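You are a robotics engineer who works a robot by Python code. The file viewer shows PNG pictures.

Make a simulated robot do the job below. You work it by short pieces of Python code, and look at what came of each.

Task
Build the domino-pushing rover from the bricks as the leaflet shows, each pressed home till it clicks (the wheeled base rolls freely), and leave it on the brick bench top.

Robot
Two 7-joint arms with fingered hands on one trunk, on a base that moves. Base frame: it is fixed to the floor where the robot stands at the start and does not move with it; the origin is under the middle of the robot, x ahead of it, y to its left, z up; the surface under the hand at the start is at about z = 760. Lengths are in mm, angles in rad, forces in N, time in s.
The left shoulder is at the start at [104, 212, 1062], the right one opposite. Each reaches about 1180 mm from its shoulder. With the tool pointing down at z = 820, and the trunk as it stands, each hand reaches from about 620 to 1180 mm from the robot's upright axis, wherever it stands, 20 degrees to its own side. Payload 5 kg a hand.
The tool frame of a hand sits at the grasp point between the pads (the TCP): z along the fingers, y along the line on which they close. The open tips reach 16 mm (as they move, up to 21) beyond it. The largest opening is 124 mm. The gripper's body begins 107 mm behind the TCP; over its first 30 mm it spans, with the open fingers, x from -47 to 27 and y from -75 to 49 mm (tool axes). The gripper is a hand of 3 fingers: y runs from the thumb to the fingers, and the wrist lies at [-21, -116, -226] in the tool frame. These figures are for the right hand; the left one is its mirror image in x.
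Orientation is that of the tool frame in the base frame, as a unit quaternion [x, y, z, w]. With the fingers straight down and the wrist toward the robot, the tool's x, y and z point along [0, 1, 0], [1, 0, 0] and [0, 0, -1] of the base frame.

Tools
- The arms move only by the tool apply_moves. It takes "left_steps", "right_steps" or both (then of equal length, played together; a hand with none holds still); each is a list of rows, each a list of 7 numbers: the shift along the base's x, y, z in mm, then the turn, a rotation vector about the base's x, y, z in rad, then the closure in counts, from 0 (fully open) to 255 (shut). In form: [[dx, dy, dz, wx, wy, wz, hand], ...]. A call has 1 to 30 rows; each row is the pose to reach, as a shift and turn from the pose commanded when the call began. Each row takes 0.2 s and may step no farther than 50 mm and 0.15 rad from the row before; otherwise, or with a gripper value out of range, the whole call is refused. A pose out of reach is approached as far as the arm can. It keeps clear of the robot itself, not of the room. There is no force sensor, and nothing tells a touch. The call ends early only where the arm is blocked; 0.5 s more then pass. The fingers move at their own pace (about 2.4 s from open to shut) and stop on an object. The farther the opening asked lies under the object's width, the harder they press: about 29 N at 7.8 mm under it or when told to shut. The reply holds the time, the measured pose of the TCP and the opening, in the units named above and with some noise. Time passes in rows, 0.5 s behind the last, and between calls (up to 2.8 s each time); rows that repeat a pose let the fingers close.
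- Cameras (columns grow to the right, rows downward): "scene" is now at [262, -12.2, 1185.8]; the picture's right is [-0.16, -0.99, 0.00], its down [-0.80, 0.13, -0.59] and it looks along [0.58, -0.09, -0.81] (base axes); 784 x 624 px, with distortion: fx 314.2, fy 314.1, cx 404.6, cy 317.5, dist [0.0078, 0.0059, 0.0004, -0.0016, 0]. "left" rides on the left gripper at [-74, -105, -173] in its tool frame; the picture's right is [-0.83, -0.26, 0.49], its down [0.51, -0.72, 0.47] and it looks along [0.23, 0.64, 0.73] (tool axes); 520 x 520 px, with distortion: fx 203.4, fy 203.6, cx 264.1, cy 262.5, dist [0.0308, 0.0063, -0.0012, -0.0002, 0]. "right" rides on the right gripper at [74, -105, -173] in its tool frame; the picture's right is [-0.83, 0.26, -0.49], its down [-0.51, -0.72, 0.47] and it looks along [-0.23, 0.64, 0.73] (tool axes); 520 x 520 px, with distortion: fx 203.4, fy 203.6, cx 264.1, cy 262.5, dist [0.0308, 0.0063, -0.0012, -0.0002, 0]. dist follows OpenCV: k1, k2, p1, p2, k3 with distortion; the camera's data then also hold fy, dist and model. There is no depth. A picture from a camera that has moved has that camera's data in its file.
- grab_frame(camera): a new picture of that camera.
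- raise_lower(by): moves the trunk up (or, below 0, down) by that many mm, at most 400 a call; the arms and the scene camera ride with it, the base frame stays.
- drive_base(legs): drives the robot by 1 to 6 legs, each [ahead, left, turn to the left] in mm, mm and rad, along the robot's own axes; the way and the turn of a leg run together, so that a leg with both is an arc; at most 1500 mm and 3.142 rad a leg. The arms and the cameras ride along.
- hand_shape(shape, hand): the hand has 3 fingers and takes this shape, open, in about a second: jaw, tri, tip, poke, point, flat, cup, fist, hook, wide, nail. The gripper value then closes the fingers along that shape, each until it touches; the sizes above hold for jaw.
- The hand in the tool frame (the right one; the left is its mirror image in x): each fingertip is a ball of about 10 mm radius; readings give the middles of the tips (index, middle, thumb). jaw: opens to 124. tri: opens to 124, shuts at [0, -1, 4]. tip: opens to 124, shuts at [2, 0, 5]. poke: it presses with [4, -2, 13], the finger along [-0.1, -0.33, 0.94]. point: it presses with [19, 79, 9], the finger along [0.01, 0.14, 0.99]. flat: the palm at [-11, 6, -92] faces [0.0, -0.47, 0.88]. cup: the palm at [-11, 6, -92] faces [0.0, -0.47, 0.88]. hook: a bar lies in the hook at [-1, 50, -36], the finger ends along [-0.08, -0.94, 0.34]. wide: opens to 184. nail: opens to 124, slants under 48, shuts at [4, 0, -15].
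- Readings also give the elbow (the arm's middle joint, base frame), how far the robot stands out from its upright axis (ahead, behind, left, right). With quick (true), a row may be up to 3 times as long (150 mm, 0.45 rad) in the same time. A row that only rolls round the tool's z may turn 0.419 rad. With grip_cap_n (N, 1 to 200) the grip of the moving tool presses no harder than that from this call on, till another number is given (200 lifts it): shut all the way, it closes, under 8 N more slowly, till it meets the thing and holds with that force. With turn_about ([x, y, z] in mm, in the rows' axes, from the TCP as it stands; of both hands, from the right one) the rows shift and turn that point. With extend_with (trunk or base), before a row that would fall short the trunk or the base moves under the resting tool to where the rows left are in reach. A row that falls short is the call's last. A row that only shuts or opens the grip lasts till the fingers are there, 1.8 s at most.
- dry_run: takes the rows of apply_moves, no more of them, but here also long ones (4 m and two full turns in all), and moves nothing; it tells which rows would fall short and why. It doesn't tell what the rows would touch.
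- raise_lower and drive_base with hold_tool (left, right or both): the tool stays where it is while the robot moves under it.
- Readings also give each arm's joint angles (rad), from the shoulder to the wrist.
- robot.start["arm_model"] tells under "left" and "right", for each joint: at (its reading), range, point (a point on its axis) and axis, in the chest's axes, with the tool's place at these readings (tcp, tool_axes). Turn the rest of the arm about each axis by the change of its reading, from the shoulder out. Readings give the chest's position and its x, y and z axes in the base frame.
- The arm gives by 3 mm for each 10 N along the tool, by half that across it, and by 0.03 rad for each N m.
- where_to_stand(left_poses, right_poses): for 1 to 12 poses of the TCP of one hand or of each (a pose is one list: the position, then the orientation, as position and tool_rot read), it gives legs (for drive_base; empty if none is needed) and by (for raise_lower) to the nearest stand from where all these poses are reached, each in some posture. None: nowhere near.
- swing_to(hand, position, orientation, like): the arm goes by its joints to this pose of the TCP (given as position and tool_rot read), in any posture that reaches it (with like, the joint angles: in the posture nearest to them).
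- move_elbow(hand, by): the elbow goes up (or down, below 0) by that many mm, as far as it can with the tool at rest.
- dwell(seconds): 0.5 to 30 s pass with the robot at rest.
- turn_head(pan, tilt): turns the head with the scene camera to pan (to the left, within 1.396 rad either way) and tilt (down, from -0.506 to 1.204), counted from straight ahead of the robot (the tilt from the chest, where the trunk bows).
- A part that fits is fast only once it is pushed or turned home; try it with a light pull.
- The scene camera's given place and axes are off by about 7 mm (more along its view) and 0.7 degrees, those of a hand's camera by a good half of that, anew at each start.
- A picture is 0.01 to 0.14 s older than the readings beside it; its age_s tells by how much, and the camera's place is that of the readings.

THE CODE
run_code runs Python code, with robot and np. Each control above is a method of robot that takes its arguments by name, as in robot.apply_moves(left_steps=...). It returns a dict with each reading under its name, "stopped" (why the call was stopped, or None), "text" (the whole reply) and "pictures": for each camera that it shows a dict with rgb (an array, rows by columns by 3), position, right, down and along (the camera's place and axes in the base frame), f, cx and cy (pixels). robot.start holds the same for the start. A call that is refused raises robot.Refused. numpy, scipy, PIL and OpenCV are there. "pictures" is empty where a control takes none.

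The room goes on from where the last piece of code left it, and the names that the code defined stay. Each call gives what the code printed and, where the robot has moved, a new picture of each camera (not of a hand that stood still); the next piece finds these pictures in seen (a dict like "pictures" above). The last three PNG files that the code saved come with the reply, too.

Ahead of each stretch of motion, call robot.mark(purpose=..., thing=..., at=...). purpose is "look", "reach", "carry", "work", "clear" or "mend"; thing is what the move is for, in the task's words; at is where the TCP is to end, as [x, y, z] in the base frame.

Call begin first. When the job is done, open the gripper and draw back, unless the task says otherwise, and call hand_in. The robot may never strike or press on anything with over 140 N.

Request:
begin()

```text
The code runs in /workdir/runs/start0.
t: 0.0
left_position: [824.6, 129.9, 1013.2]
left_tool_rot: [0.707, 0.707, 0.0, 0.0]
left_width: 123.7
left_shape: jaw
left_fingertips: [[-8.5, 71.3, 4.1], [15.9, 70.7, 5.1], [-0.2, -71.3, 2.7]]
left_joint angles: [1.792, 0.377, -0.511, 1.787, 0.606, -2.011, 0.618]
left_elbow: [528.1, 371.1, 900.8]
right_position: [634.6, -514.9, 1037.1]
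right_tool_rot: [0.707, 0.707, 0.0, -0.001]
right_width: 123.5
right_shape: jaw
right_fingertips: [[9.5, 70.7, 4.1], [-16.6, 72.1, 5.6], [-0.1, -72.1, 2.1]]
right_joint angles: [0.623, 1.609, 0.459, 1.986, -1.632, 1.36, -2.698]
right_elbow: [139.2, -690.3, 1093.7]
trunk travel left (down, up): [-250.0, 313.0]
robot x, y, heading: [0.0, -0.6, -0.001]
stands out: [920.0, 300.0, 461.0, 767.0]
chest position: [89.2, -0.2, 1074.0]
chest axes: [[0.7945, 0.0, -0.6072], [0.0, 1.0, 0.0], [0.6072, 0.0, 0.7945]]
head pan, tilt: [-0.157, 0.946]
at 0 s; pictures: scene, right, left
```

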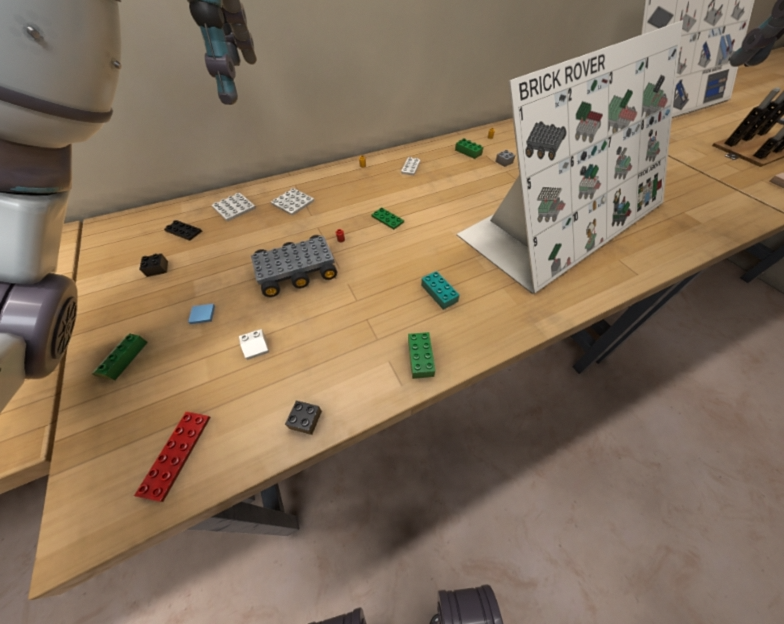

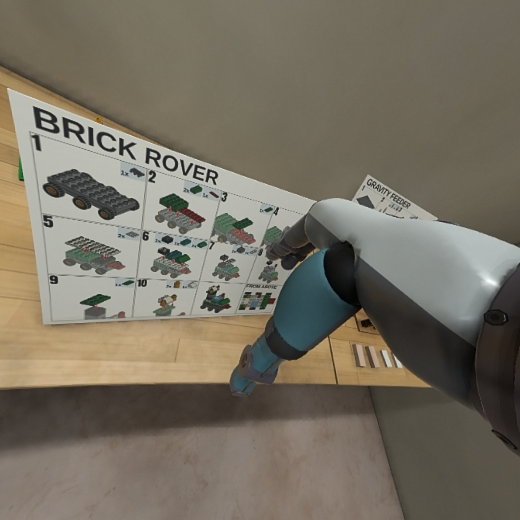

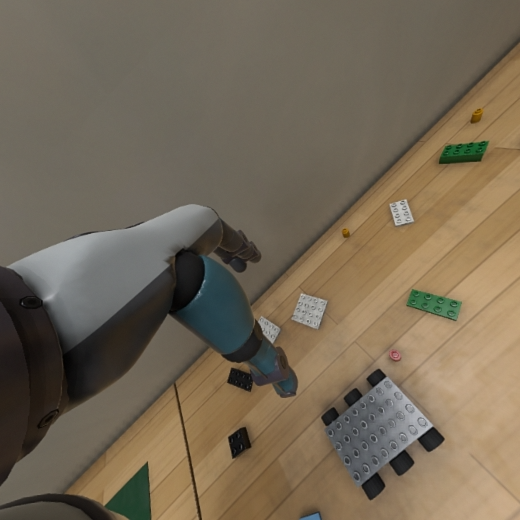

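```python
import numpy as np, cv2, json
from PIL import Image
print(robot.start.keys())
for k,v in robot.start.items():
    if k not in('pictures',): print(k, v)
P=robot.start['pictures']
for c in P:
    print(c,{k:v for k,v in P[c].items() if k!='rgb'})
def up(rgb,box,s,name):
    x0,y0,x1,y1=box
    im=Image.fromarray(rgb[y0:y1,x0:x1]).resize((int((x1-x0)*s),int((y1-y0)*s)),Image.LANCZOS); im.save(name)
up(P['scene']['rgb'],(490,0,740,300),4,'a.png')
up(P['right']['rgb'],(0,80,330,340),4,'b.png')
up(P['scene']['rgb'],(60,100,540,520),2.6,'c.png')
```

```text
dict_keys(['stopped', 'text', 't', 'left_position', 'left_tool_rot', 'left_width', 'left_shape', 'left_fingertips', 'left_joint angles', 'left_elbow', 'right_position', 'right_tool_rot', 'right_width', 'right_shape', 'right_fingertips', 'right_joint angles', 'right_elbow', 'trunk travel left (down, up)', 'robot x, y, heading', 'stands out', 'chest position', 'chest axes', 'head pan, tilt', 'pictures', 'arm_model'])
stopped None
text t: 0.0
left_position: [824.6, 129.9, 1013.2]
left_tool_rot: [0.707, 0.707, 0.0, 0.0]
left_width: 123.7
left_shape: jaw
left_fingertips: [[-8.5, 71.3, 4.1], [15.9, 70.7, 5.1], [-0.2, -71.3, 2.7]]
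left_joint angles: [1.792, 0.377, -0.511, 1.787, 0.606, -2.011, 0.618]
left_elbow: [528.1, 371.1, 900.8]
right_position: [634.6, -514.9, 1037.1]
right_tool_rot: [0.707, 0.707, 0.0, -0.001]
right_width: 123.5
right_shape: jaw
right_fingertips: [[9.5, 70.7, 4.1], [-16.6, 72.1, 5.6], [-0.1, -72.1, 2.1]]
right_joint angles: [0.623, 1.609, 0.459, 1.986, -1.632, 1.36, -2.698]
right_elbow: [139.2, -690.3, 1093.7]
trunk travel left (down, up): [-250.0, 313.0]
robot x, y, heading: [0.0, -0.6, -0.001]
stands out: [920.0, 300.0, 461.0, 767.0]
chest position: [89.2, -0.2, 1074.0]
chest axes: [[0.7945, 0.0, -0.6072], [0.0, 1.0, 0.0], [0.6072, 0.0, 0.7945]]
head pan, tilt: [-0.157, 0.946]
t 0.0
left_position [824.6, 129.9, 1013.2]
left_tool_rot [0.707, 0.707, 0.0, 0.0]
left_width 123.7
left_shape jaw
left_fingertips [[-8.5, 71.3, 4.1], [15.9, 70.7, 5.1], [-0.2, -71.3, 2.7]]
left_joint angles [1.792, 0.377, -0.511, 1.787, 0.606, -2.011, 0.618]
left_elbow [528.1, 371.1, 900.8]
right_position [634.6, -514.9, 1037.1]
right_tool_rot [0.707, 0.707, 0.0, -0.001]
right_width 123.5
right_shape jaw
right_fingertips [[9.5, 70.7, 4.1], [-16.6, 72.1, 5.6], [-0.1, -72.1, 2.1]]
right_joint angles [0.623, 1.609, 0.459, 1.986, -1.632, 1.36, -2.698]
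right_elbow [139.2, -690.3, 1093.7]
trunk travel left (down, up) [-250.0, 313.0]
robot x, y, heading [0.0, -0.6, -0.001]
stands out [920.0, 300.0, 461.0, 767.0]
chest position [89.2, -0.2, 1074.0]
chest axes [[0.7945, 0.0, -0.6072], [0.0, 1.0, 0.0], [0.6072, 0.0, 0.7945]]
head pan, tilt [-0.157, 0.946]
arm_model {'left': {'at': [1.79315, 0.37751, -0.51191, 1.78774, 0.6058, -2.0101, 0.6175], 'range': [[-1.15192, 2.96706], [-0.40143, 2.56563], [-2.56563, 2.56563], [0.03491, 2.51327], [-2.86234, 2.86234], [-2.00713, 2.00713], [-3.00197, 3.00197]], 'point': [[20.0, 127.9, 0.0], [20.0, 211.7, 0.0], [150.1, 264.6, 29.4], [453.2, 371.7, 130.0], [455.1, 307.1, 260.7], [391.7, 149.7, 508.5], [444.7, 149.7, 493.7]], 'axis': [[0.0, -1.0, 0.0], [-0.2205, 0.0, 0.9754], [-0.9067, -0.3686, -0.205], [0.4215, -0.8104, -0.4069], [0.2108, 0.524, -0.8252], [-0.1558, -0.8154, -0.5576], [-0.9631, -0.0001, 0.2692]], 'slides': [False, False, False, False, False, False, False], 'tcp': [620.7, 128.4, 399.6], 'tool_axes': [[-0.0001, 1.0, 0.0], [0.7946, 0.0001, 0.6071], [0.6071, 0.0, -0.7946]]}, 'right': {'at': [0.62256, 1.60902, 0.45937, 1.98618, -1.63241, 1.36014, -2.69863], 'range': [[-1.15192, 2.96706], [-0.40143, 2.56563], [-2.56563, 2.56563], [0.03491, 2.51327], [-2.86234, 2.86234], [-2.00713, 2.00713], [-3.00197, 3.00197]], 'point': [[20.0, -128.0, 0.0], [20.0, -211.7, 0.0], [16.8, -355.2, 4.4], [26.2, -689.2, 46.5], [94.3, -662.6, 172.7], [226.1, -536.8, 411.4], [279.1, -536.8, 396.6]], 'axis': [[0.0, -1.0, 0.0], [-0.8124, 0.0, -0.5831], [-0.0223, -0.9993, 0.031], [-0.8825, 0.0342, 0.4691], [0.4389, 0.4188, 0.795], [-0.1147, 0.9036, -0.4127], [0.9633, -0.0004, -0.2685]], 'slides': [False, False, False, False, False, False, False], 'tcp': [455.1, -515.6, 302.7], 'tool_axes': [[0.0004, 1.0, 0.0001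], [0.7942, -0.0004, 0.6077], [0.6077, -0.0002, -0.7942]]}}
scene {'position': array([ 262. ,  -12.2, 1185.8]), 'right': array([-0.1559, -0.9878,  0.    ]), 'down': array([-0.801 ,  0.1264, -0.5852]), 'along': array([ 0.5781, -0.0912, -0.8109]), 'f': 314.2, 'cx': 404.6, 'cy': 317.5, 'fy': 314.1, 'dist': array([ 0.0078,  0.0059,  0.0004, -0.0016,  0.    ]), 'model': 'radial', 'age_s': 0.046}
right {'position': array([ 529.7, -440.7, 1211.3]), 'right': array([ 0.2614, -0.8294,  0.4937]), 'down': array([-0.7225, -0.5073, -0.4697]), 'along': array([ 0.64  , -0.2339, -0.7319]), 'f': 203.4, 'cx': 264.1, 'cy': 262.5, 'fy': 203.6, 'dist': array([ 0.0308,  0.0063, -0.0012, -0.0002,  0.    ]), 'model': 'radial', 'age_s': 0.036}
left {'position': array([ 719.9,   54.9, 1188.7]), 'right': array([-0.2612, -0.8301, -0.4926]), 'down': array([-0.7209,  0.5071, -0.4723]), 'along': array([ 0.6419,  0.2317, -0.7309]), 'f': 203.4, 'cx': 264.1, 'cy': 262.5, 'fy': 203.6, 'dist': array([ 0.0308,  0.0063, -0.0012, -0.0002,  0.    ]), 'model': 'radial', 'age_s': 0.026}
at 0 s; pictures: a.png, b.png, c.png
```

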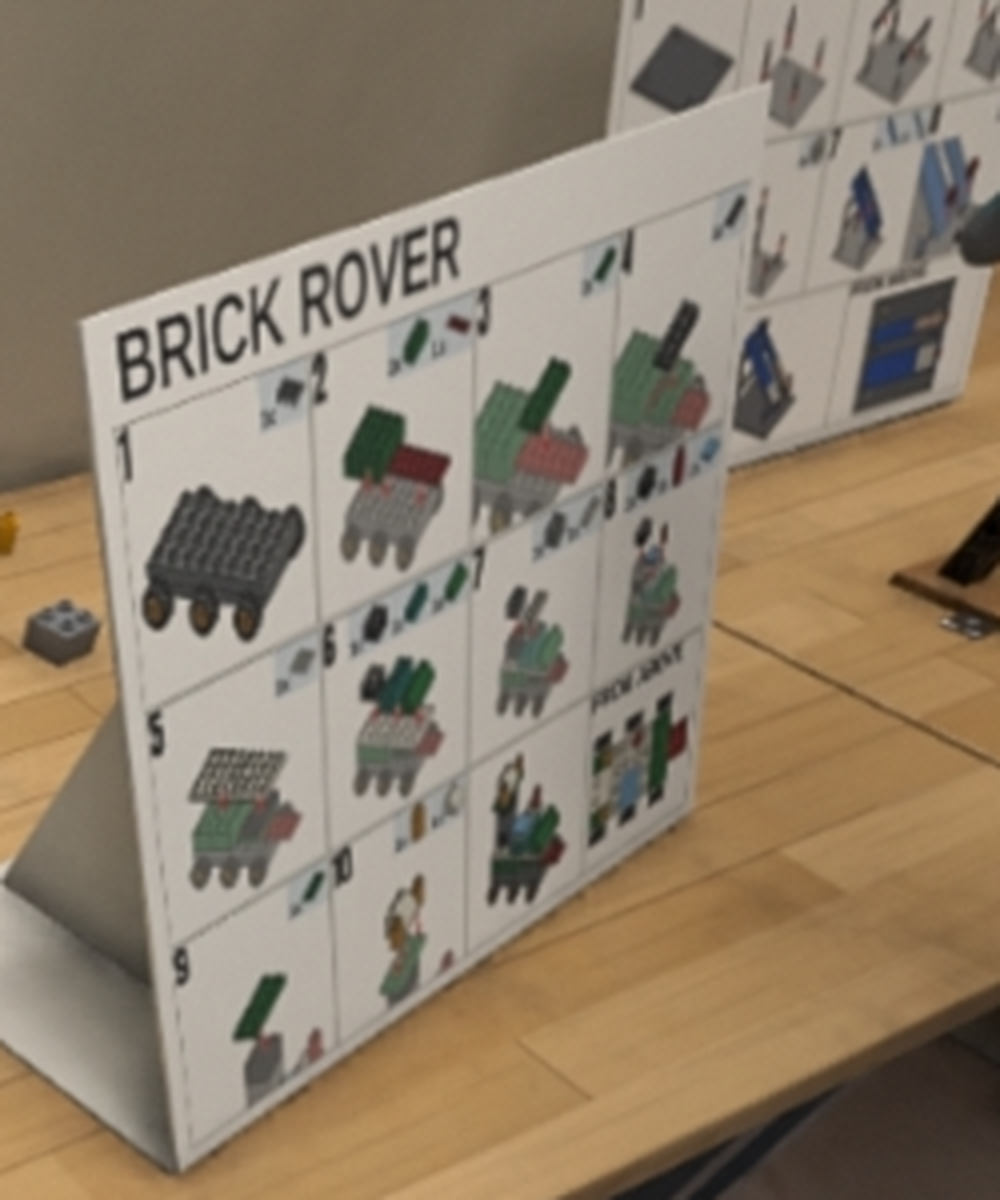

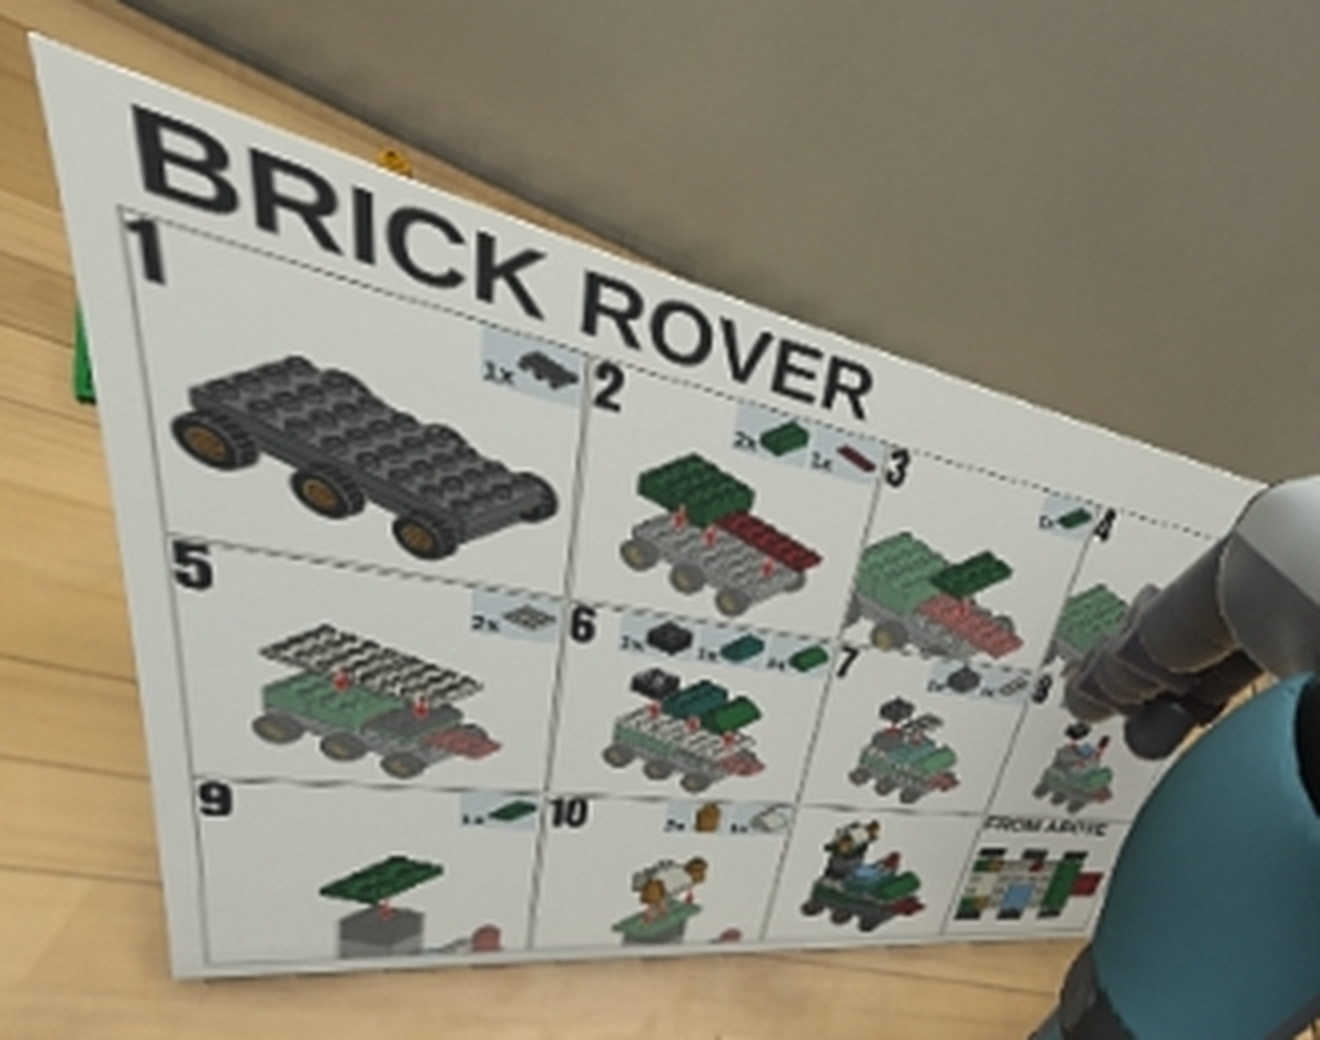

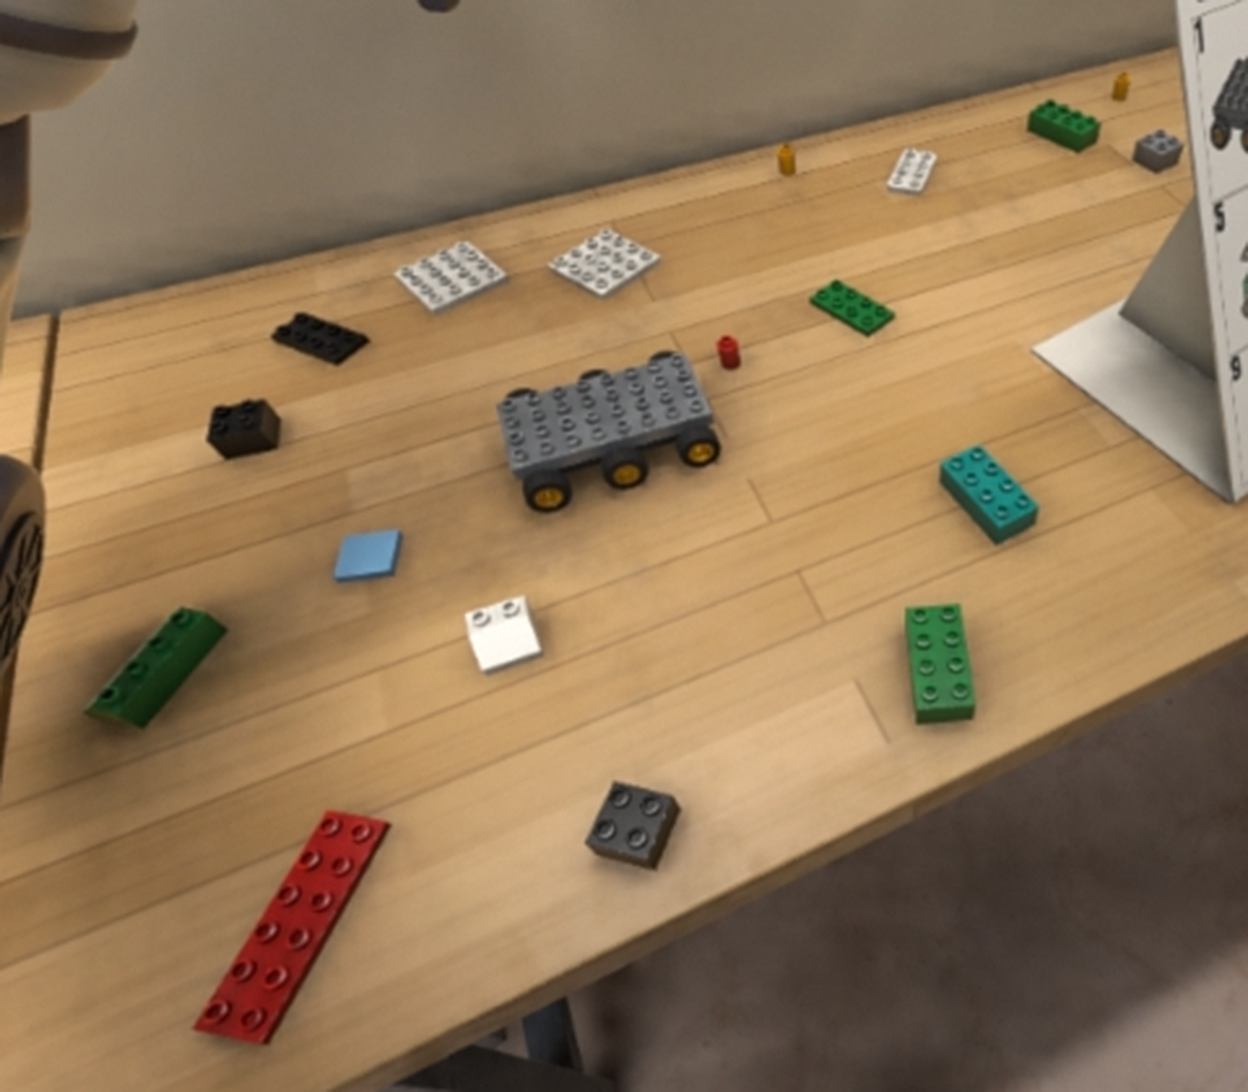

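```python
import time, os
lib = r'''
import numpy as np, cv2
from PIL import Image, ImageDraw
from scipy.spatial.transform import Rotation as Rot
def camK(p):
    return np.array([[p['f'],0,p['cx']],[0,p.get('fy',p['f']),p['cy']],[0,0,1.]]), np.array(p['dist'],float)
def camR(p):
    R=np.array([p['right'],p['down'],p['along']],float)
    U,_,V=np.linalg.svd(R); return U@V
def rays(p,uv):
    K,D=camK(p); uv=np.array(uv,float).reshape(-1,1,2)
    n=cv2.undistortPointsIter(uv,K,D,None,None,(3,50,1e-9)).reshape(-1,2)
    d=np.c_[n,np.ones(len(n))]@camR(p)
    return d/np.linalg.norm(d,axis=1,keepdims=True)
def onz(p,uv,z):
    d=rays(p,uv); o=np.array(p['position'],float)
    t=(z-o[2])/d[:,2]; return o+d*t[:,None]
def proj(p,X):
    X=np.array(X,float).reshape(-1,3)
    c=(X-np.array(p['position'],float))@camR(p).T
    x=c[:,0]/c[:,2]; y=c[:,1]/c[:,2]; k1,k2,p1,p2,k3=p['dist']
    r2=x*x+y*y; g=1+k1*r2+k2*r2*r2+k3*r2**3
    xd=x*g+2*p1*x*y+p2*(r2+2*x*x); yd=y*g+p1*(r2+2*y*y)+2*p2*x*y
    return np.c_[p['f']*xd+p['cx'],p.get('fy',p['f'])*yd+p['cy']]
def tri(obs):
    A=np.zeros((3,3));b=np.zeros(3)
    for p,uv in obs:
        d=rays(p,[uv])[0];o=np.array(p['position']);M=np.eye(3)-np.outer(d,d);A+=M;b+=M@o
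    X=np.linalg.solve(A,b)
    return X,[np.round(proj(p,X)[0]-uv,1) for p,uv in obs]
def up(rgb,box,s,name=None,grid=0,gain=1.0,gamma=1.0):
    x0,y0,x1,y1=[int(v) for v in box]
    a=np.asarray(rgb,float)[max(y0,0):y1,max(x0,0):x1]; x0=max(x0,0);y0=max(y0,0)
    a=np.clip(255*(a*gain/255)**gamma,0,255).astype(np.uint8)
    im=Image.fromarray(a).resize((int(a.shape[1]*s),int(a.shape[0]*s)),Image.BICUBIC)
    if grid:
        d=ImageDraw.Draw(im)
        for x in range((x0//grid+1)*grid,x1,grid):
            X=(x-x0+.5)*s; d.line([(X,0),(X,8)],fill=(255,255,0)); d.text((X+2,8),str(x),fill=(255,255,0))
        for y in range((y0//grid+1)*grid,y1,grid):
            Y=(y-y0+.5)*s; d.line([(0,Y),(8,Y)],fill=(255,255,0)); d.text((10,Y-5),str(y),fill=(255,255,0))
    if name: im.save(name)
    return im
def warp(p,O,ex,ey,w,h,s,rgb=None):
    # picture of plane: pixel (i,j) = O + ex*i/s + ey*j/s
    I,J=np.meshgrid(np.arange(int(w*s)),np.arange(int(h*s)))
    X=np.array(O)+I[...,None]/s*np.array(ex)+J[...,None]/s*np.array(ey)
    uv=proj(p,X.reshape(-1,3)).reshape(I.shape+(2,)).astype(np.float32)
    src=p['rgb'] if rgb is None else rgb
    return cv2.remap(np.asarray(src,np.float32),uv[...,0],uv[...,1],cv2.INTER_CUBIC)
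def save(a,name,gain=1.0,gamma=1.0):
    Image.fromarray(np.clip(255*(np.clip(a,0,None)*gain/255)**gamma,0,255).astype(np.uint8)).save(name)
'''
open('lib.py','w').write(lib); exec(lib)
np.set_printoptions(precision=1,suppress=True)
S0,R0,L0=P['scene'],P['right'],P['left']
print('leaflet bottom', onz(S0,[(535,292),(663,204)],760), onz(R0,[(43,324),(272,313)],760))
print('top-left',tri([(S0,(510,79)),(R0,(7,88))]))
print('bot-left',tri([(S0,(535,292)),(R0,(43,324))]))
print('top right',tri([(S0,(682,21)),(R0,(320,202))]))
print('red cyl',tri([(S0,(340.5,232)),(L0,(395,355))]))
print('yellow1',tri([(S0,(362.5,160)),(L0,(346,232))]))
print('yellow2',tri([(S0,(491.5,132)),(L0,(477,114))]))
print('bench corners',onz(S0,[(30,598),(78,221),(400,411),(784,229),(500,122),(300,166)],760))
parts=dict(red26=(173,456),dg22=(303,416),green24a=(422,354),teal=(440,288),wslope=(254,343),blue=(202,313),gslope=(120,356),black22=(153,264),blackpl=(183,229),w44a=(233,206),w44b=(292,200),base=(294,259),redcyl=(340,235),greenpl=(388,217),y1=(362,162),w23=(411,165),green24b=(469,147),y2=(491,133),grey22=(505,157))
for k,v in parts.items(): print(k,onz(S0,[v],770)[0])
t=time.time(); f=robot.grab_frame(camera='scene'); print(time.time()-t, f.keys())
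```

```text
leaflet bottom [[ 584.6 -297.6  760. ]
 [ 785.3 -681.7  760. ]] [[ 581.3 -283.4  760. ]
 [ 786.2 -654.   760. ]]
top-left (array([ 707.9, -219.4, 1034.4]), [array([1.2, 5.4]), array([-2.8, -9.1])])
bot-left (array([ 578. , -288.9,  771.8]), [array([-1., -1.]), array([-0.3,  1.6])])
top right (array([ 862.1, -552. , 1047.4]), [array([0. , 0.6]), array([ 0.1, -0.5])])
red cyl (array([769.7,  33.9, 785.9]), [array([ 0.1, -0. ]), array([-0.1,  0.1])])
yellow1 (array([1017.3,  -27.9,  793.7]), [array([-0.6,  0.3]), array([ 0.6, -0.6])])
yellow2 (array([1128.9, -385.5,  778.8]), [array([-2. ,  2.3]), array([ 3.2, -4.3])])
bench corners [[ 285.1  358.6  760. ]
 [ 918.9  576.   760. ]
 [ 409.9  -29.2  760. ]
 [ 665.4 -863.3  760. ]
 [1239.1 -458.3  760. ]
 [1077.6  128.5  760. ]]
red26 [395.6 254.1 770. ]
dg22 [420.1  99.3 770. ]
green24a [487.4 -74.3 770. ]
teal [ 611.7 -130.2  770. ]
wslope [546.8 176.9 770. ]
blue [619.2 267.3 770. ]
gslope [554.7 367.9 770. ]
black22 [750.6 378.8 770. ]
blackpl [847.2 349.8 770. ]
w44a [912.6 263.  770. ]
w44b [916.2 138.  770. ]
base [724.9 125.2 770. ]
redcyl [780.8  37.3 770. ]
greenpl [823.5 -65.3 770. ]
y1 [1054.6  -28.5  770. ]
w23 [1021.6 -148.6  770. ]
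green24b [1087.2 -317.2  770. ]
y2 [1154.3 -400.2  770. ]
grey22 [1022.1 -394.6  770. ]
1.5971400737762451 dict_keys(['stopped', 'text', 'taken', 'pictures'])
at 0 s; pictures: none, as the robot has not moved
```

```python
def avg(cam,n=6):
    ps=[robot.grab_frame(camera=cam)['pictures'][cam] for i in range(n)]
    q=dict(ps[0]); q['rgb']=np.mean([p['rgb'].astype(np.float32) for p in ps],0)
    for k in('position','right','down','along'): q[k]=np.mean([p[k] for p in ps],0)
    q['sd']=np.std([p['rgb'].astype(np.float32) for p in ps],0).mean()
    q['psd']=np.std([p['position'] for p in ps],0)
    return q
t=time.time()
S1=avg('scene',8);R1=avg('right',8);L1=avg('left',8)
print(time.time()-t,[ (q['sd'],q['psd']) for q in (S1,R1,L1)])
up(R1['rgb'],(0,80,330,340),4,'b.png',grid=20)
up(S1['rgb'],(490,0,740,300),4,'a.png',grid=20)
```

```text
15.66900110244751 [(np.float32(0.7475517), array([0., 0., 0.])), (np.float32(5.468761), array([0., 0., 0.])), (np.float32(5.7933073), array([0., 0., 0.]))]
at 0 s; pictures: b.png, a.png
```

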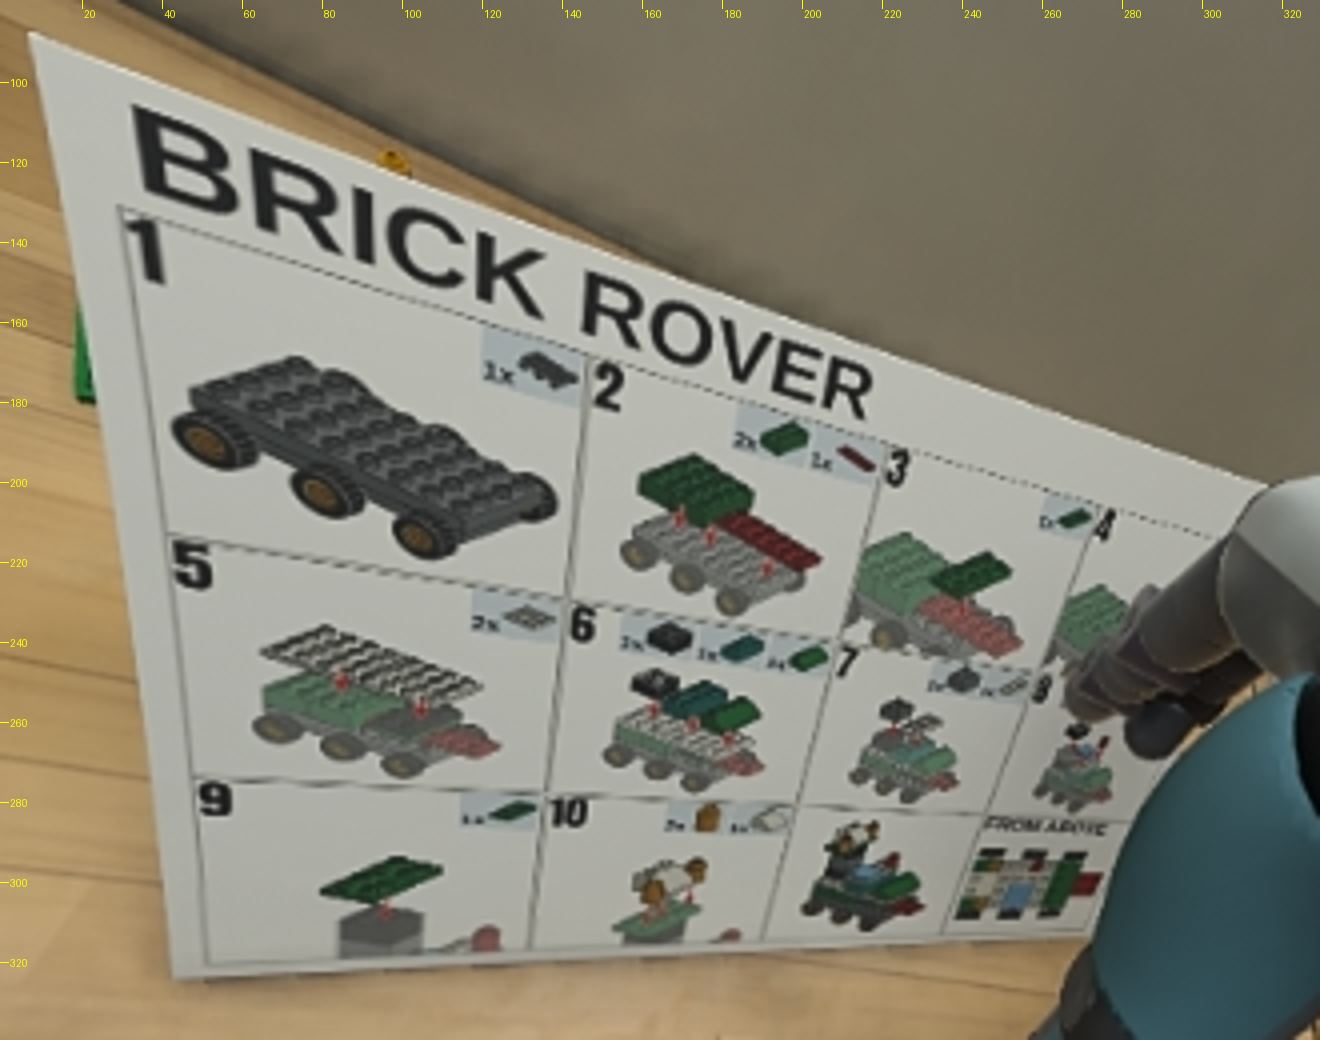

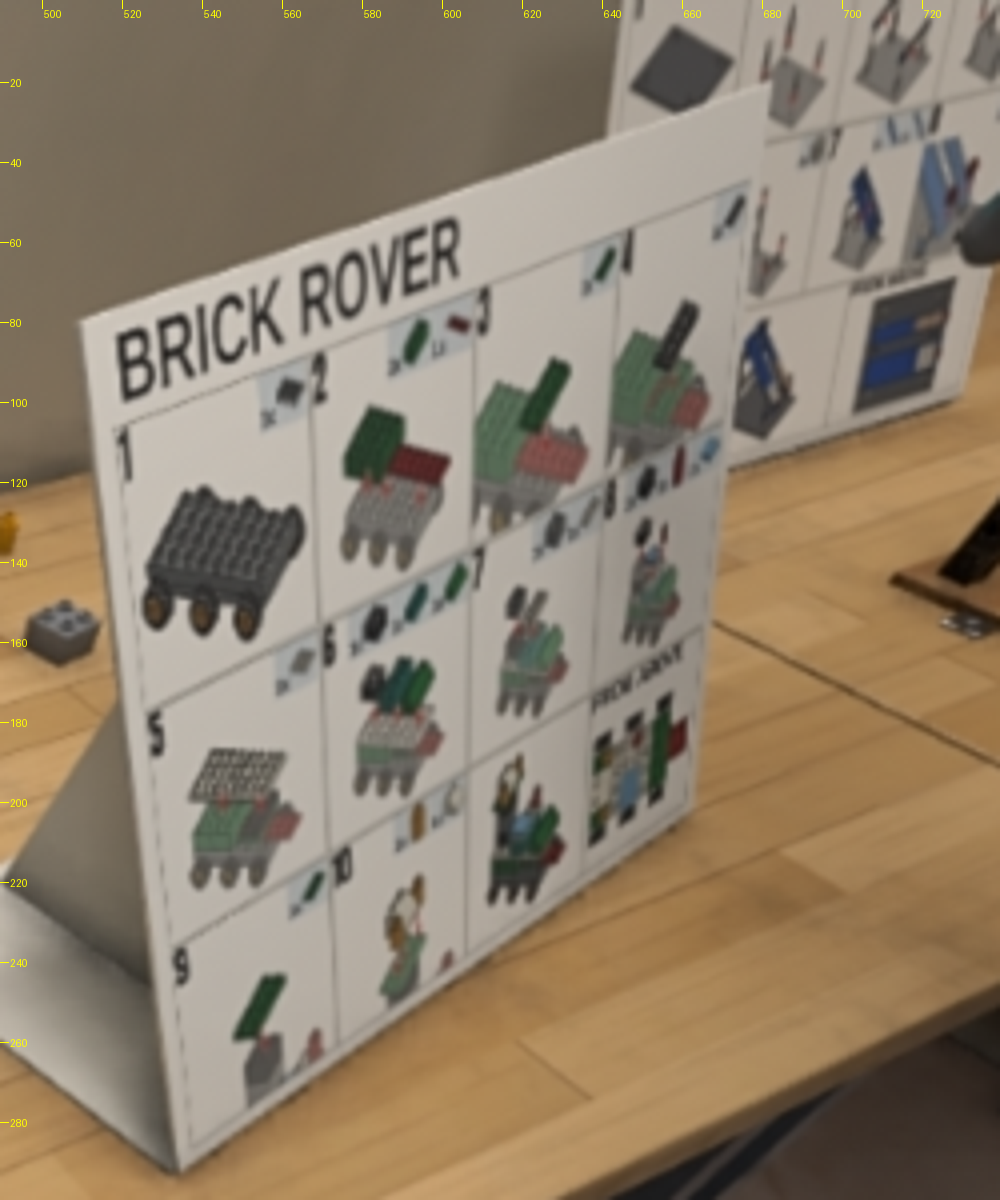

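```python
from scipy.optimize import least_squares
def leaf(x):
    ox,oy,oz,yaw,lean,W,H=x
    ex=np.array([np.cos(yaw),np.sin(yaw),0]); nb=np.array([-np.sin(yaw),np.cos(yaw),0])
    eu=np.array([0,0,1.])*np.cos(lean)+nb*np.sin(lean)
    O=np.array([ox,oy,oz]); return O,ex,eu,W,H
def res(x):
    O,ex,eu,W,H=leaf(x)
    C=[O+eu*H,O+eu*H+ex*W,O,O+ex*W]
    r=[(proj(S1,C)-np.array([(509,79.5),(682,21),(534.5,292.5),(662,205)])).ravel(),(proj(R1,[C[0],C[2]])-np.array([(6.5,87),(42.5,324)])).ravel()*.5,[(x[2]-762)*.3]]
    return np.concatenate(r)
s=least_squares(res,[584,-290,760,-1.08,.3,420,300]); print(s.x, np.degrees(s.x[3:5]), s.fun)
LO,Lex,Leu,LW,LH=leaf(s.x); Ln=np.cross(Lex,Leu); print(LO,Lex*100,Leu*100,Ln*100)
save(warp(R1,LO+Leu*(LH+10)-Lex*10,Lex,-Leu,LW+20,LH+20,3.3),'a.png',1.2)
save(warp(S1,LO+Leu*(LH+10)-Lex*10,Lex,-Leu,LW+20,LH+20,3.3),'b.png',1.2)
# bench top view
save(warp(S1,[1250,600,765],[0,-1,0],[-1,0,0],1100,1000,1.3),'c.png')
```

```text
[ 577.9 -290.4  766.4   -1.1    0.5  426.5  309. ] [-62.3  29.5] [ 1.4  2.5  0.3  1.2 -0.6  0.5 -0.3 -0.6  1.6 -4.9  1.2  1.5  1.3]
[ 577.9 -290.4  766.4] [ 46.6 -88.5   0. ] [43.5 22.9 87.1] [-77.  -40.5  49.2]
at 0 s; pictures: a.png, b.png, c.png
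```

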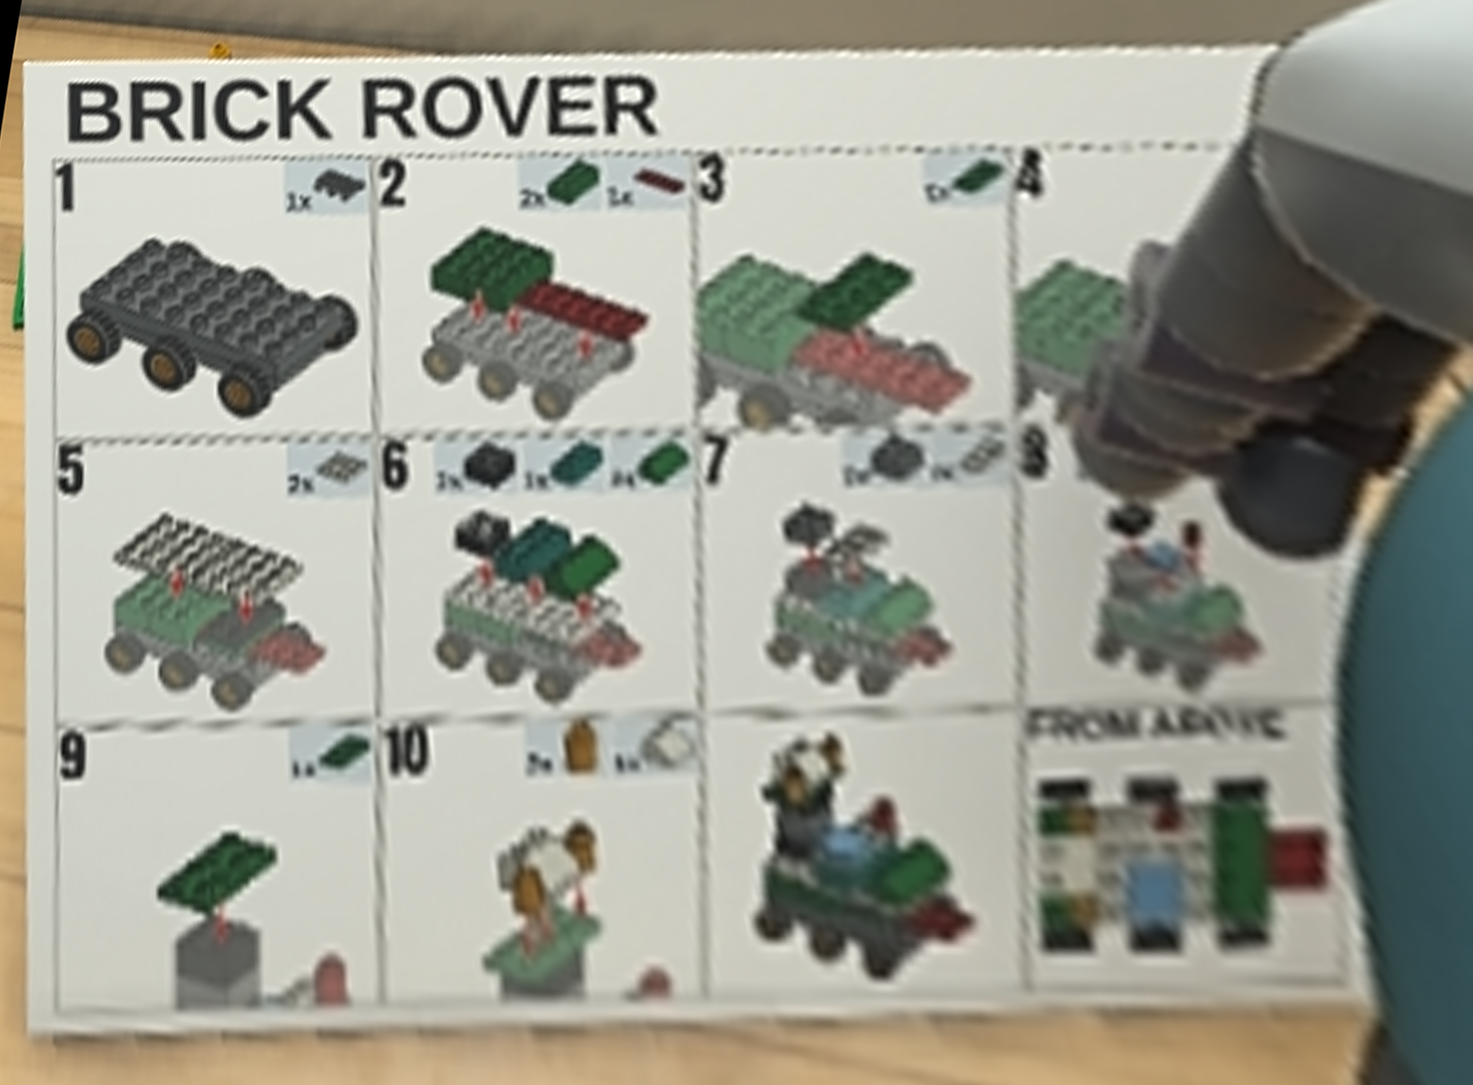

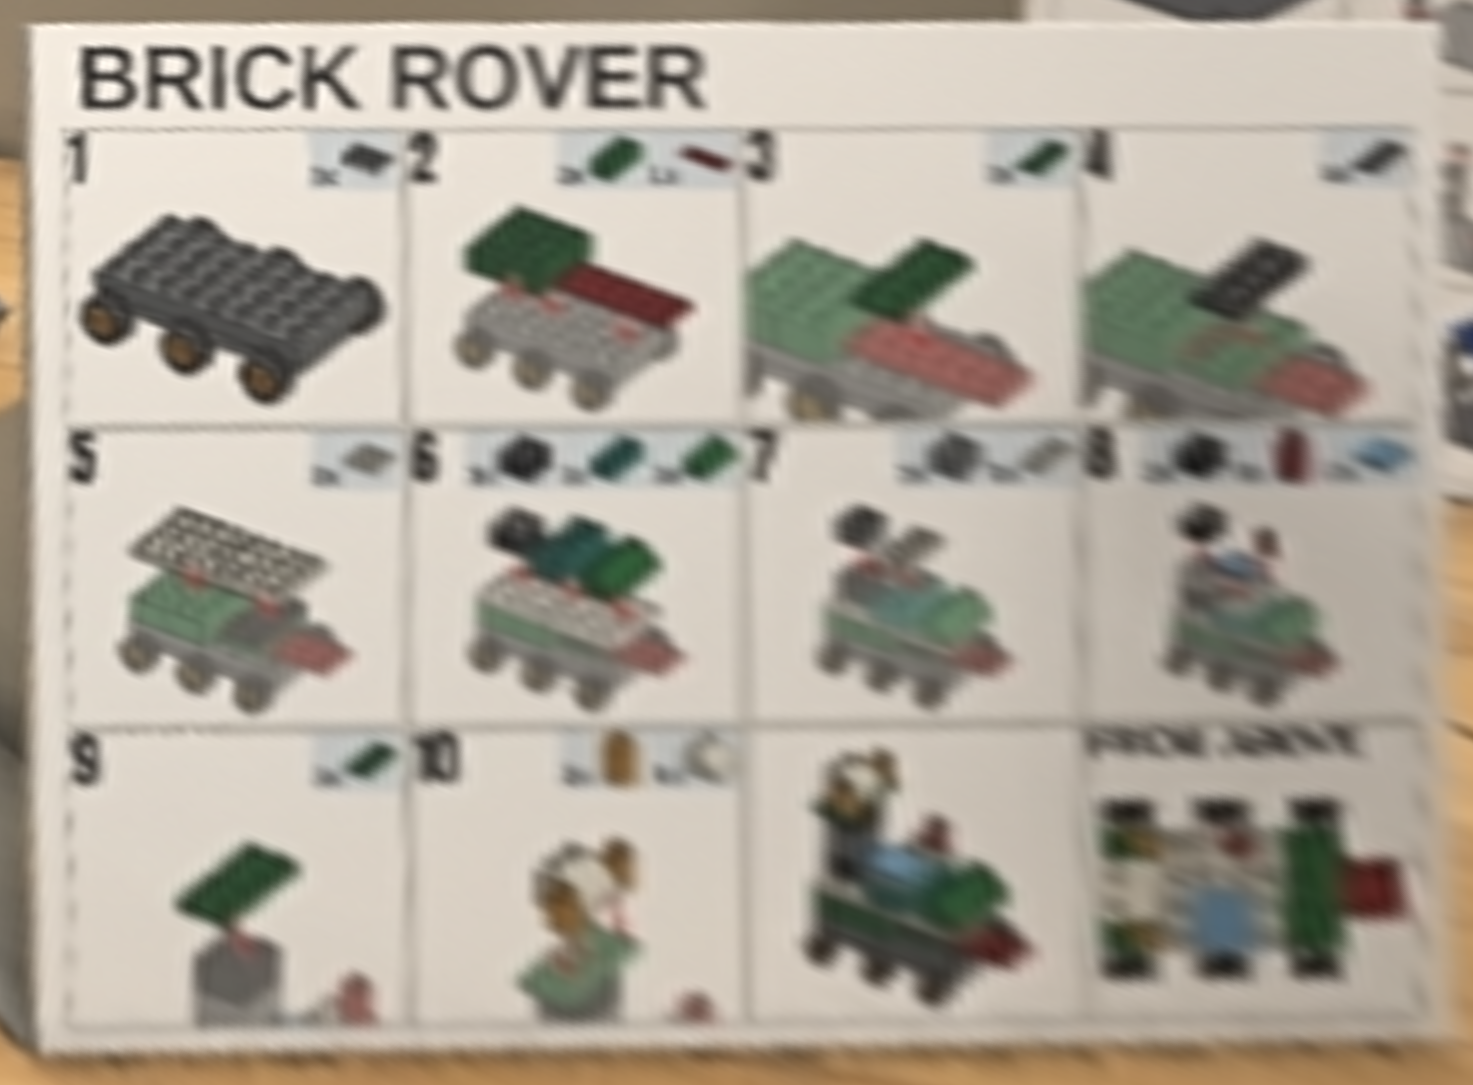

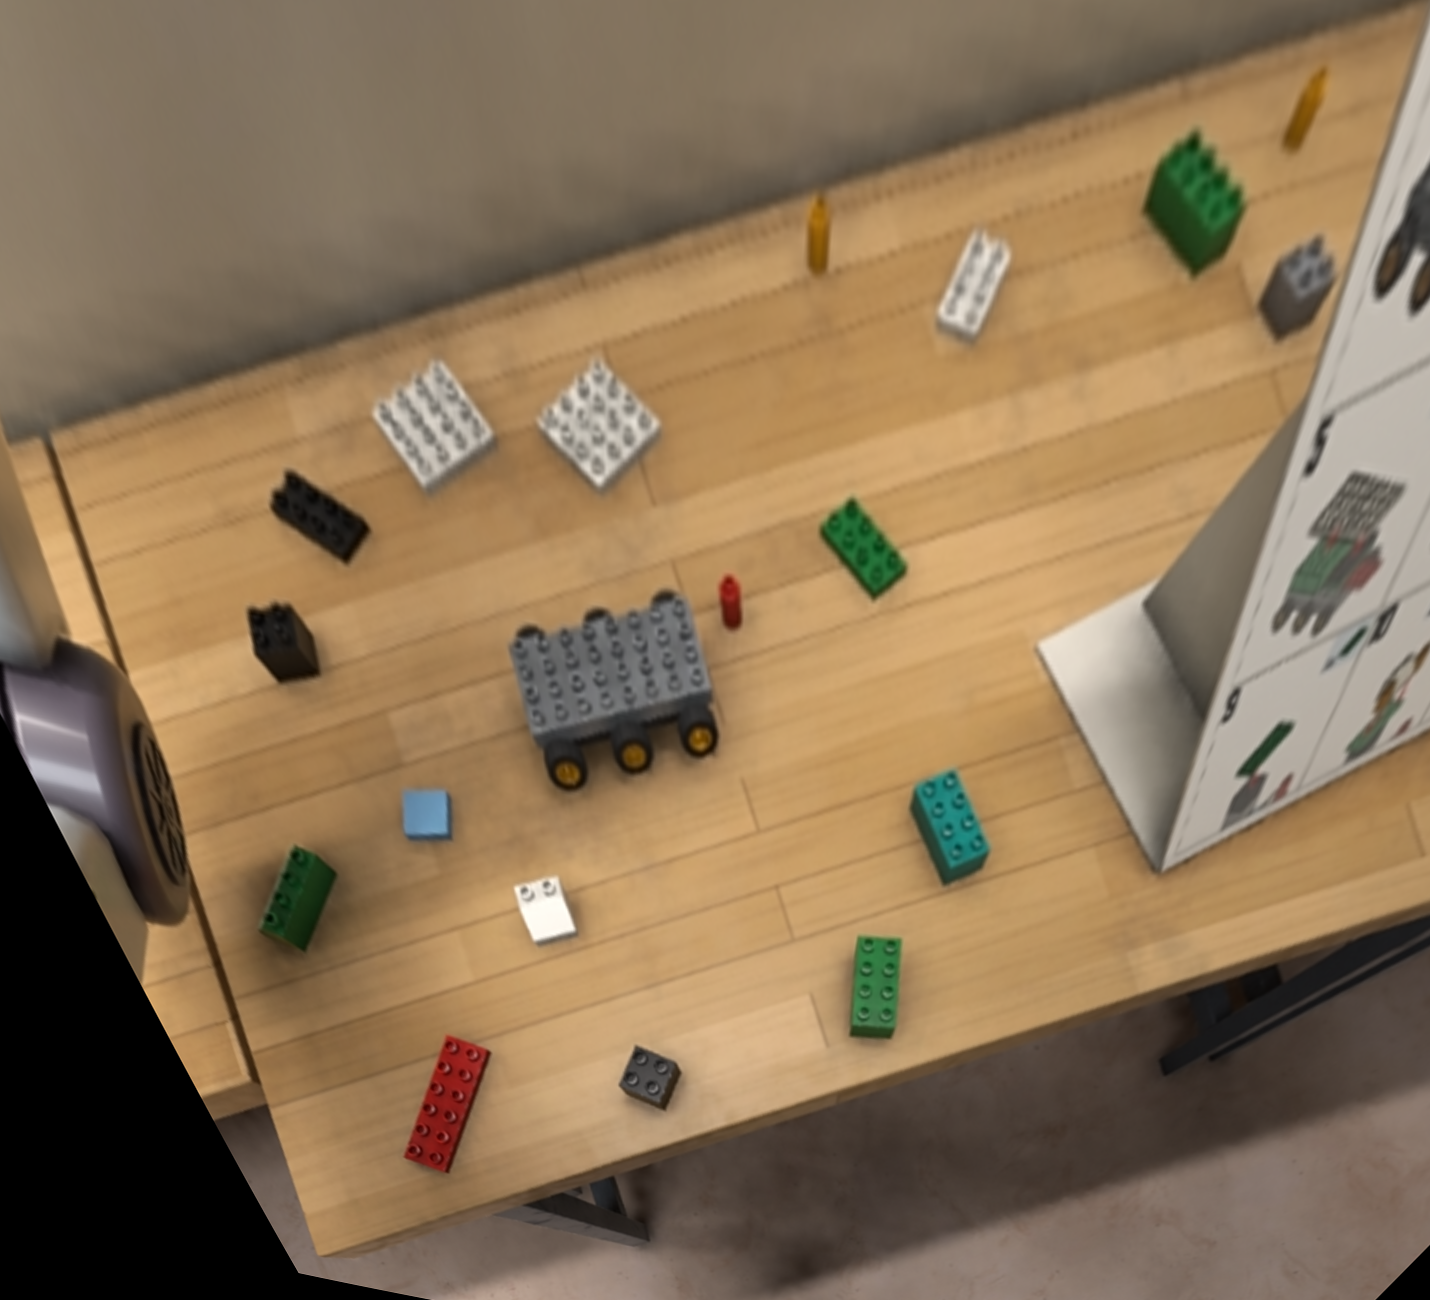

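```python
lib2=r'''
AM=robot.start['arm_model']
def rotm(a,t): return Rot.from_rotvec(np.array(a)/np.linalg.norm(a)*t).as_matrix()
def chestT(rd):
    A=np.array(rd['chest axes'],float).T; U,_,V=np.linalg.svd(A); return U@V,np.array(rd['chest position'],float)
def fk(h,q,ch):
    m=AM[h];R=np.eye(3);t=np.zeros(3);pts=[];axs=[]
    for i in range(7):
        p=np.array(m['point'][i]);a=np.array(m['axis'][i])
        pts.append(R@p+t);axs.append(R@a)
        Ri=rotm(a,q[i]-m['at'][i]); t=t+R@(p-Ri@p); R=R@Ri
    Rc,tc=ch
    return Rc@(R@np.array(m['tcp'])+t)+tc, Rc@R@np.array(m['tool_axes']).T, np.array(pts)@Rc.T+tc, np.array(axs)@Rc.T
def Rdown(yaw):
    # yaw = heading of tool y (thumb->fingers)
    c,s=np.cos(yaw),np.sin(yaw)
    return np.array([[-s,c,0],[c,s,0],[0,0,-1.]]).T
def ik(h,p,R,ch,q0,it=150,margin=0.03):
    q=np.array(q0,float);rg=np.array(AM[h]['range'])+np.array([margin,-margin])
    q=np.clip(q,rg[:,0],rg[:,1])
    for k in range(it):
        pp,RR,pts,axs=fk(h,q,ch)
        e=np.r_[p-pp,300*Rot.from_matrix(R@RR.T).as_rotvec()]
        if np.linalg.norm(e)<.3: return q,True
        J=np.r_[np.cross(axs,pp-pts).T,300*axs.T]
        w=np.ones(7)
        for rep in range(3):
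            Jw=J*w; dq=w*(Jw.T@np.linalg.solve(Jw@Jw.T+100*np.eye(6),e))
            bad=((q<=rg[:,0]+1e-6)&(dq<0))|((q>=rg[:,1]-1e-6)&(dq>0))
            if not bad.any():break
            w[bad]=0
        m=np.abs(dq).max()
        if m>.3:dq*=.3/m
        q=np.clip(q+dq,rg[:,0],rg[:,1])
    return q,False
'''
open('lib2.py','w').write(lib2); exec(lib2)
rd=robot.start; ch=chestT(rd)
for h in('left','right'):
    p,R,pts,axs=fk(h,rd[h+'_joint angles'],ch); print(h,p,R.round(2),pts)
r=robot.dry_run(right_steps=[[-150,440,-200,0,0,0,0]]); print(r)
r=robot.dry_run(left_steps=[[-425,125,-230,0,0,0,0]]); print(r['text'])
q=lambda yaw:list(Rot.from_matrix(Rdown(yaw)).as_quat())
print(robot.where_to_stand(left_poses=[[396,254,775]+q(0),[700,120,820]+q(.25)])['text'])
print(robot.where_to_stand(right_poses=[[487,-74,775]+q(0),[700,120,820]+q(.25),[1087,-317,775]+q(0.5)])['text'])
up(R1['rgb'],(210,180,400,410),5,'a.png',gain=1.4)
up(L1['rgb'],(130,180,320,410),5,'b.png',gain=1.4)
up(S1['rgb'],(160,0,280,120),7,'c.png',gain=1.4)
```

```text
left [ 825.   128.3 1013.8] [[-0.  1. -0.]
 [ 1.  0. -0.]
 [-0. -0. -1.]] [[ 105.1  127.7 1061.9]
 [ 105.1  211.5 1061.9]
 [ 226.3  264.3 1006.1]
 [ 528.1  371.3  901.6]
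 [ 609.1  306.8 1004.2]
 [ 709.6  149.7 1239.6]
 [ 742.7  149.7 1195.6]]
right [ 634.6 -515.7 1038.2] [[ 0.  1.  0.]
 [ 1. -0.  0.]
 [ 0.  0. -1.]] [[ 105.1 -128.2 1061.9]
 [ 105.1 -211.9 1061.9]
 [ 105.2 -355.4 1067.3]
 [ 138.2 -689.4 1095. ]
 [ 269.  -662.8 1154. ]
 [ 518.7 -537.1 1263.6]
 [ 551.8 -537.1 1219.7]]
{'stopped': None, 'text': 'right hand would fall short: row 1 (row 1: joint 4 at its end (1 is at the shoulder); short by 227.0 mm and 0.0 rad; the last pose is in reach with the trunk moved by 200.0 mm; with extend_with the robot looks for a place from which the rows are in reach)\nright fingertips at the last pose, as now bent (base frame): [[555.0, -67.0, 834.0], [556.0, -92.0, 833.0], [412.0, -76.0, 836.0]]', 'right hand would fall short': 'row 1 (row 1: joint 4 at its end (1 is at the shoulder); short by 227.0 mm and 0.0 rad; the last pose is in reach with the trunk moved by 200.0 mm; with extend_with the robot looks for a place from which the rows are in reach)', 'right fingertips at the last pose, as now bent (base frame)': [[555.0, -67.0, 834.0], [556.0, -92.0, 833.0], [412.0, -76.0, 836.0]], 'pictures': {}}
left hand would fall short: row 1 (row 1: joint 4 at its end (1 is at the shoulder); short by 203.0 mm and 0.0 rad; the last pose is in reach with the trunk moved by 250.0 mm; with extend_with the robot looks for a place from which the rows are in reach)
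left fingertips at the last pose, as now bent (base frame): [[470.0, 244.0, 780.0], [470.0, 269.0, 779.0], [327.0, 253.0, 782.0]]
legs: []
by: 300.0
legs: [[225.0, -150.0, 0.0]]
by: 200.0
at 0 s; pictures: scene, a.png, b.png, c.png
```

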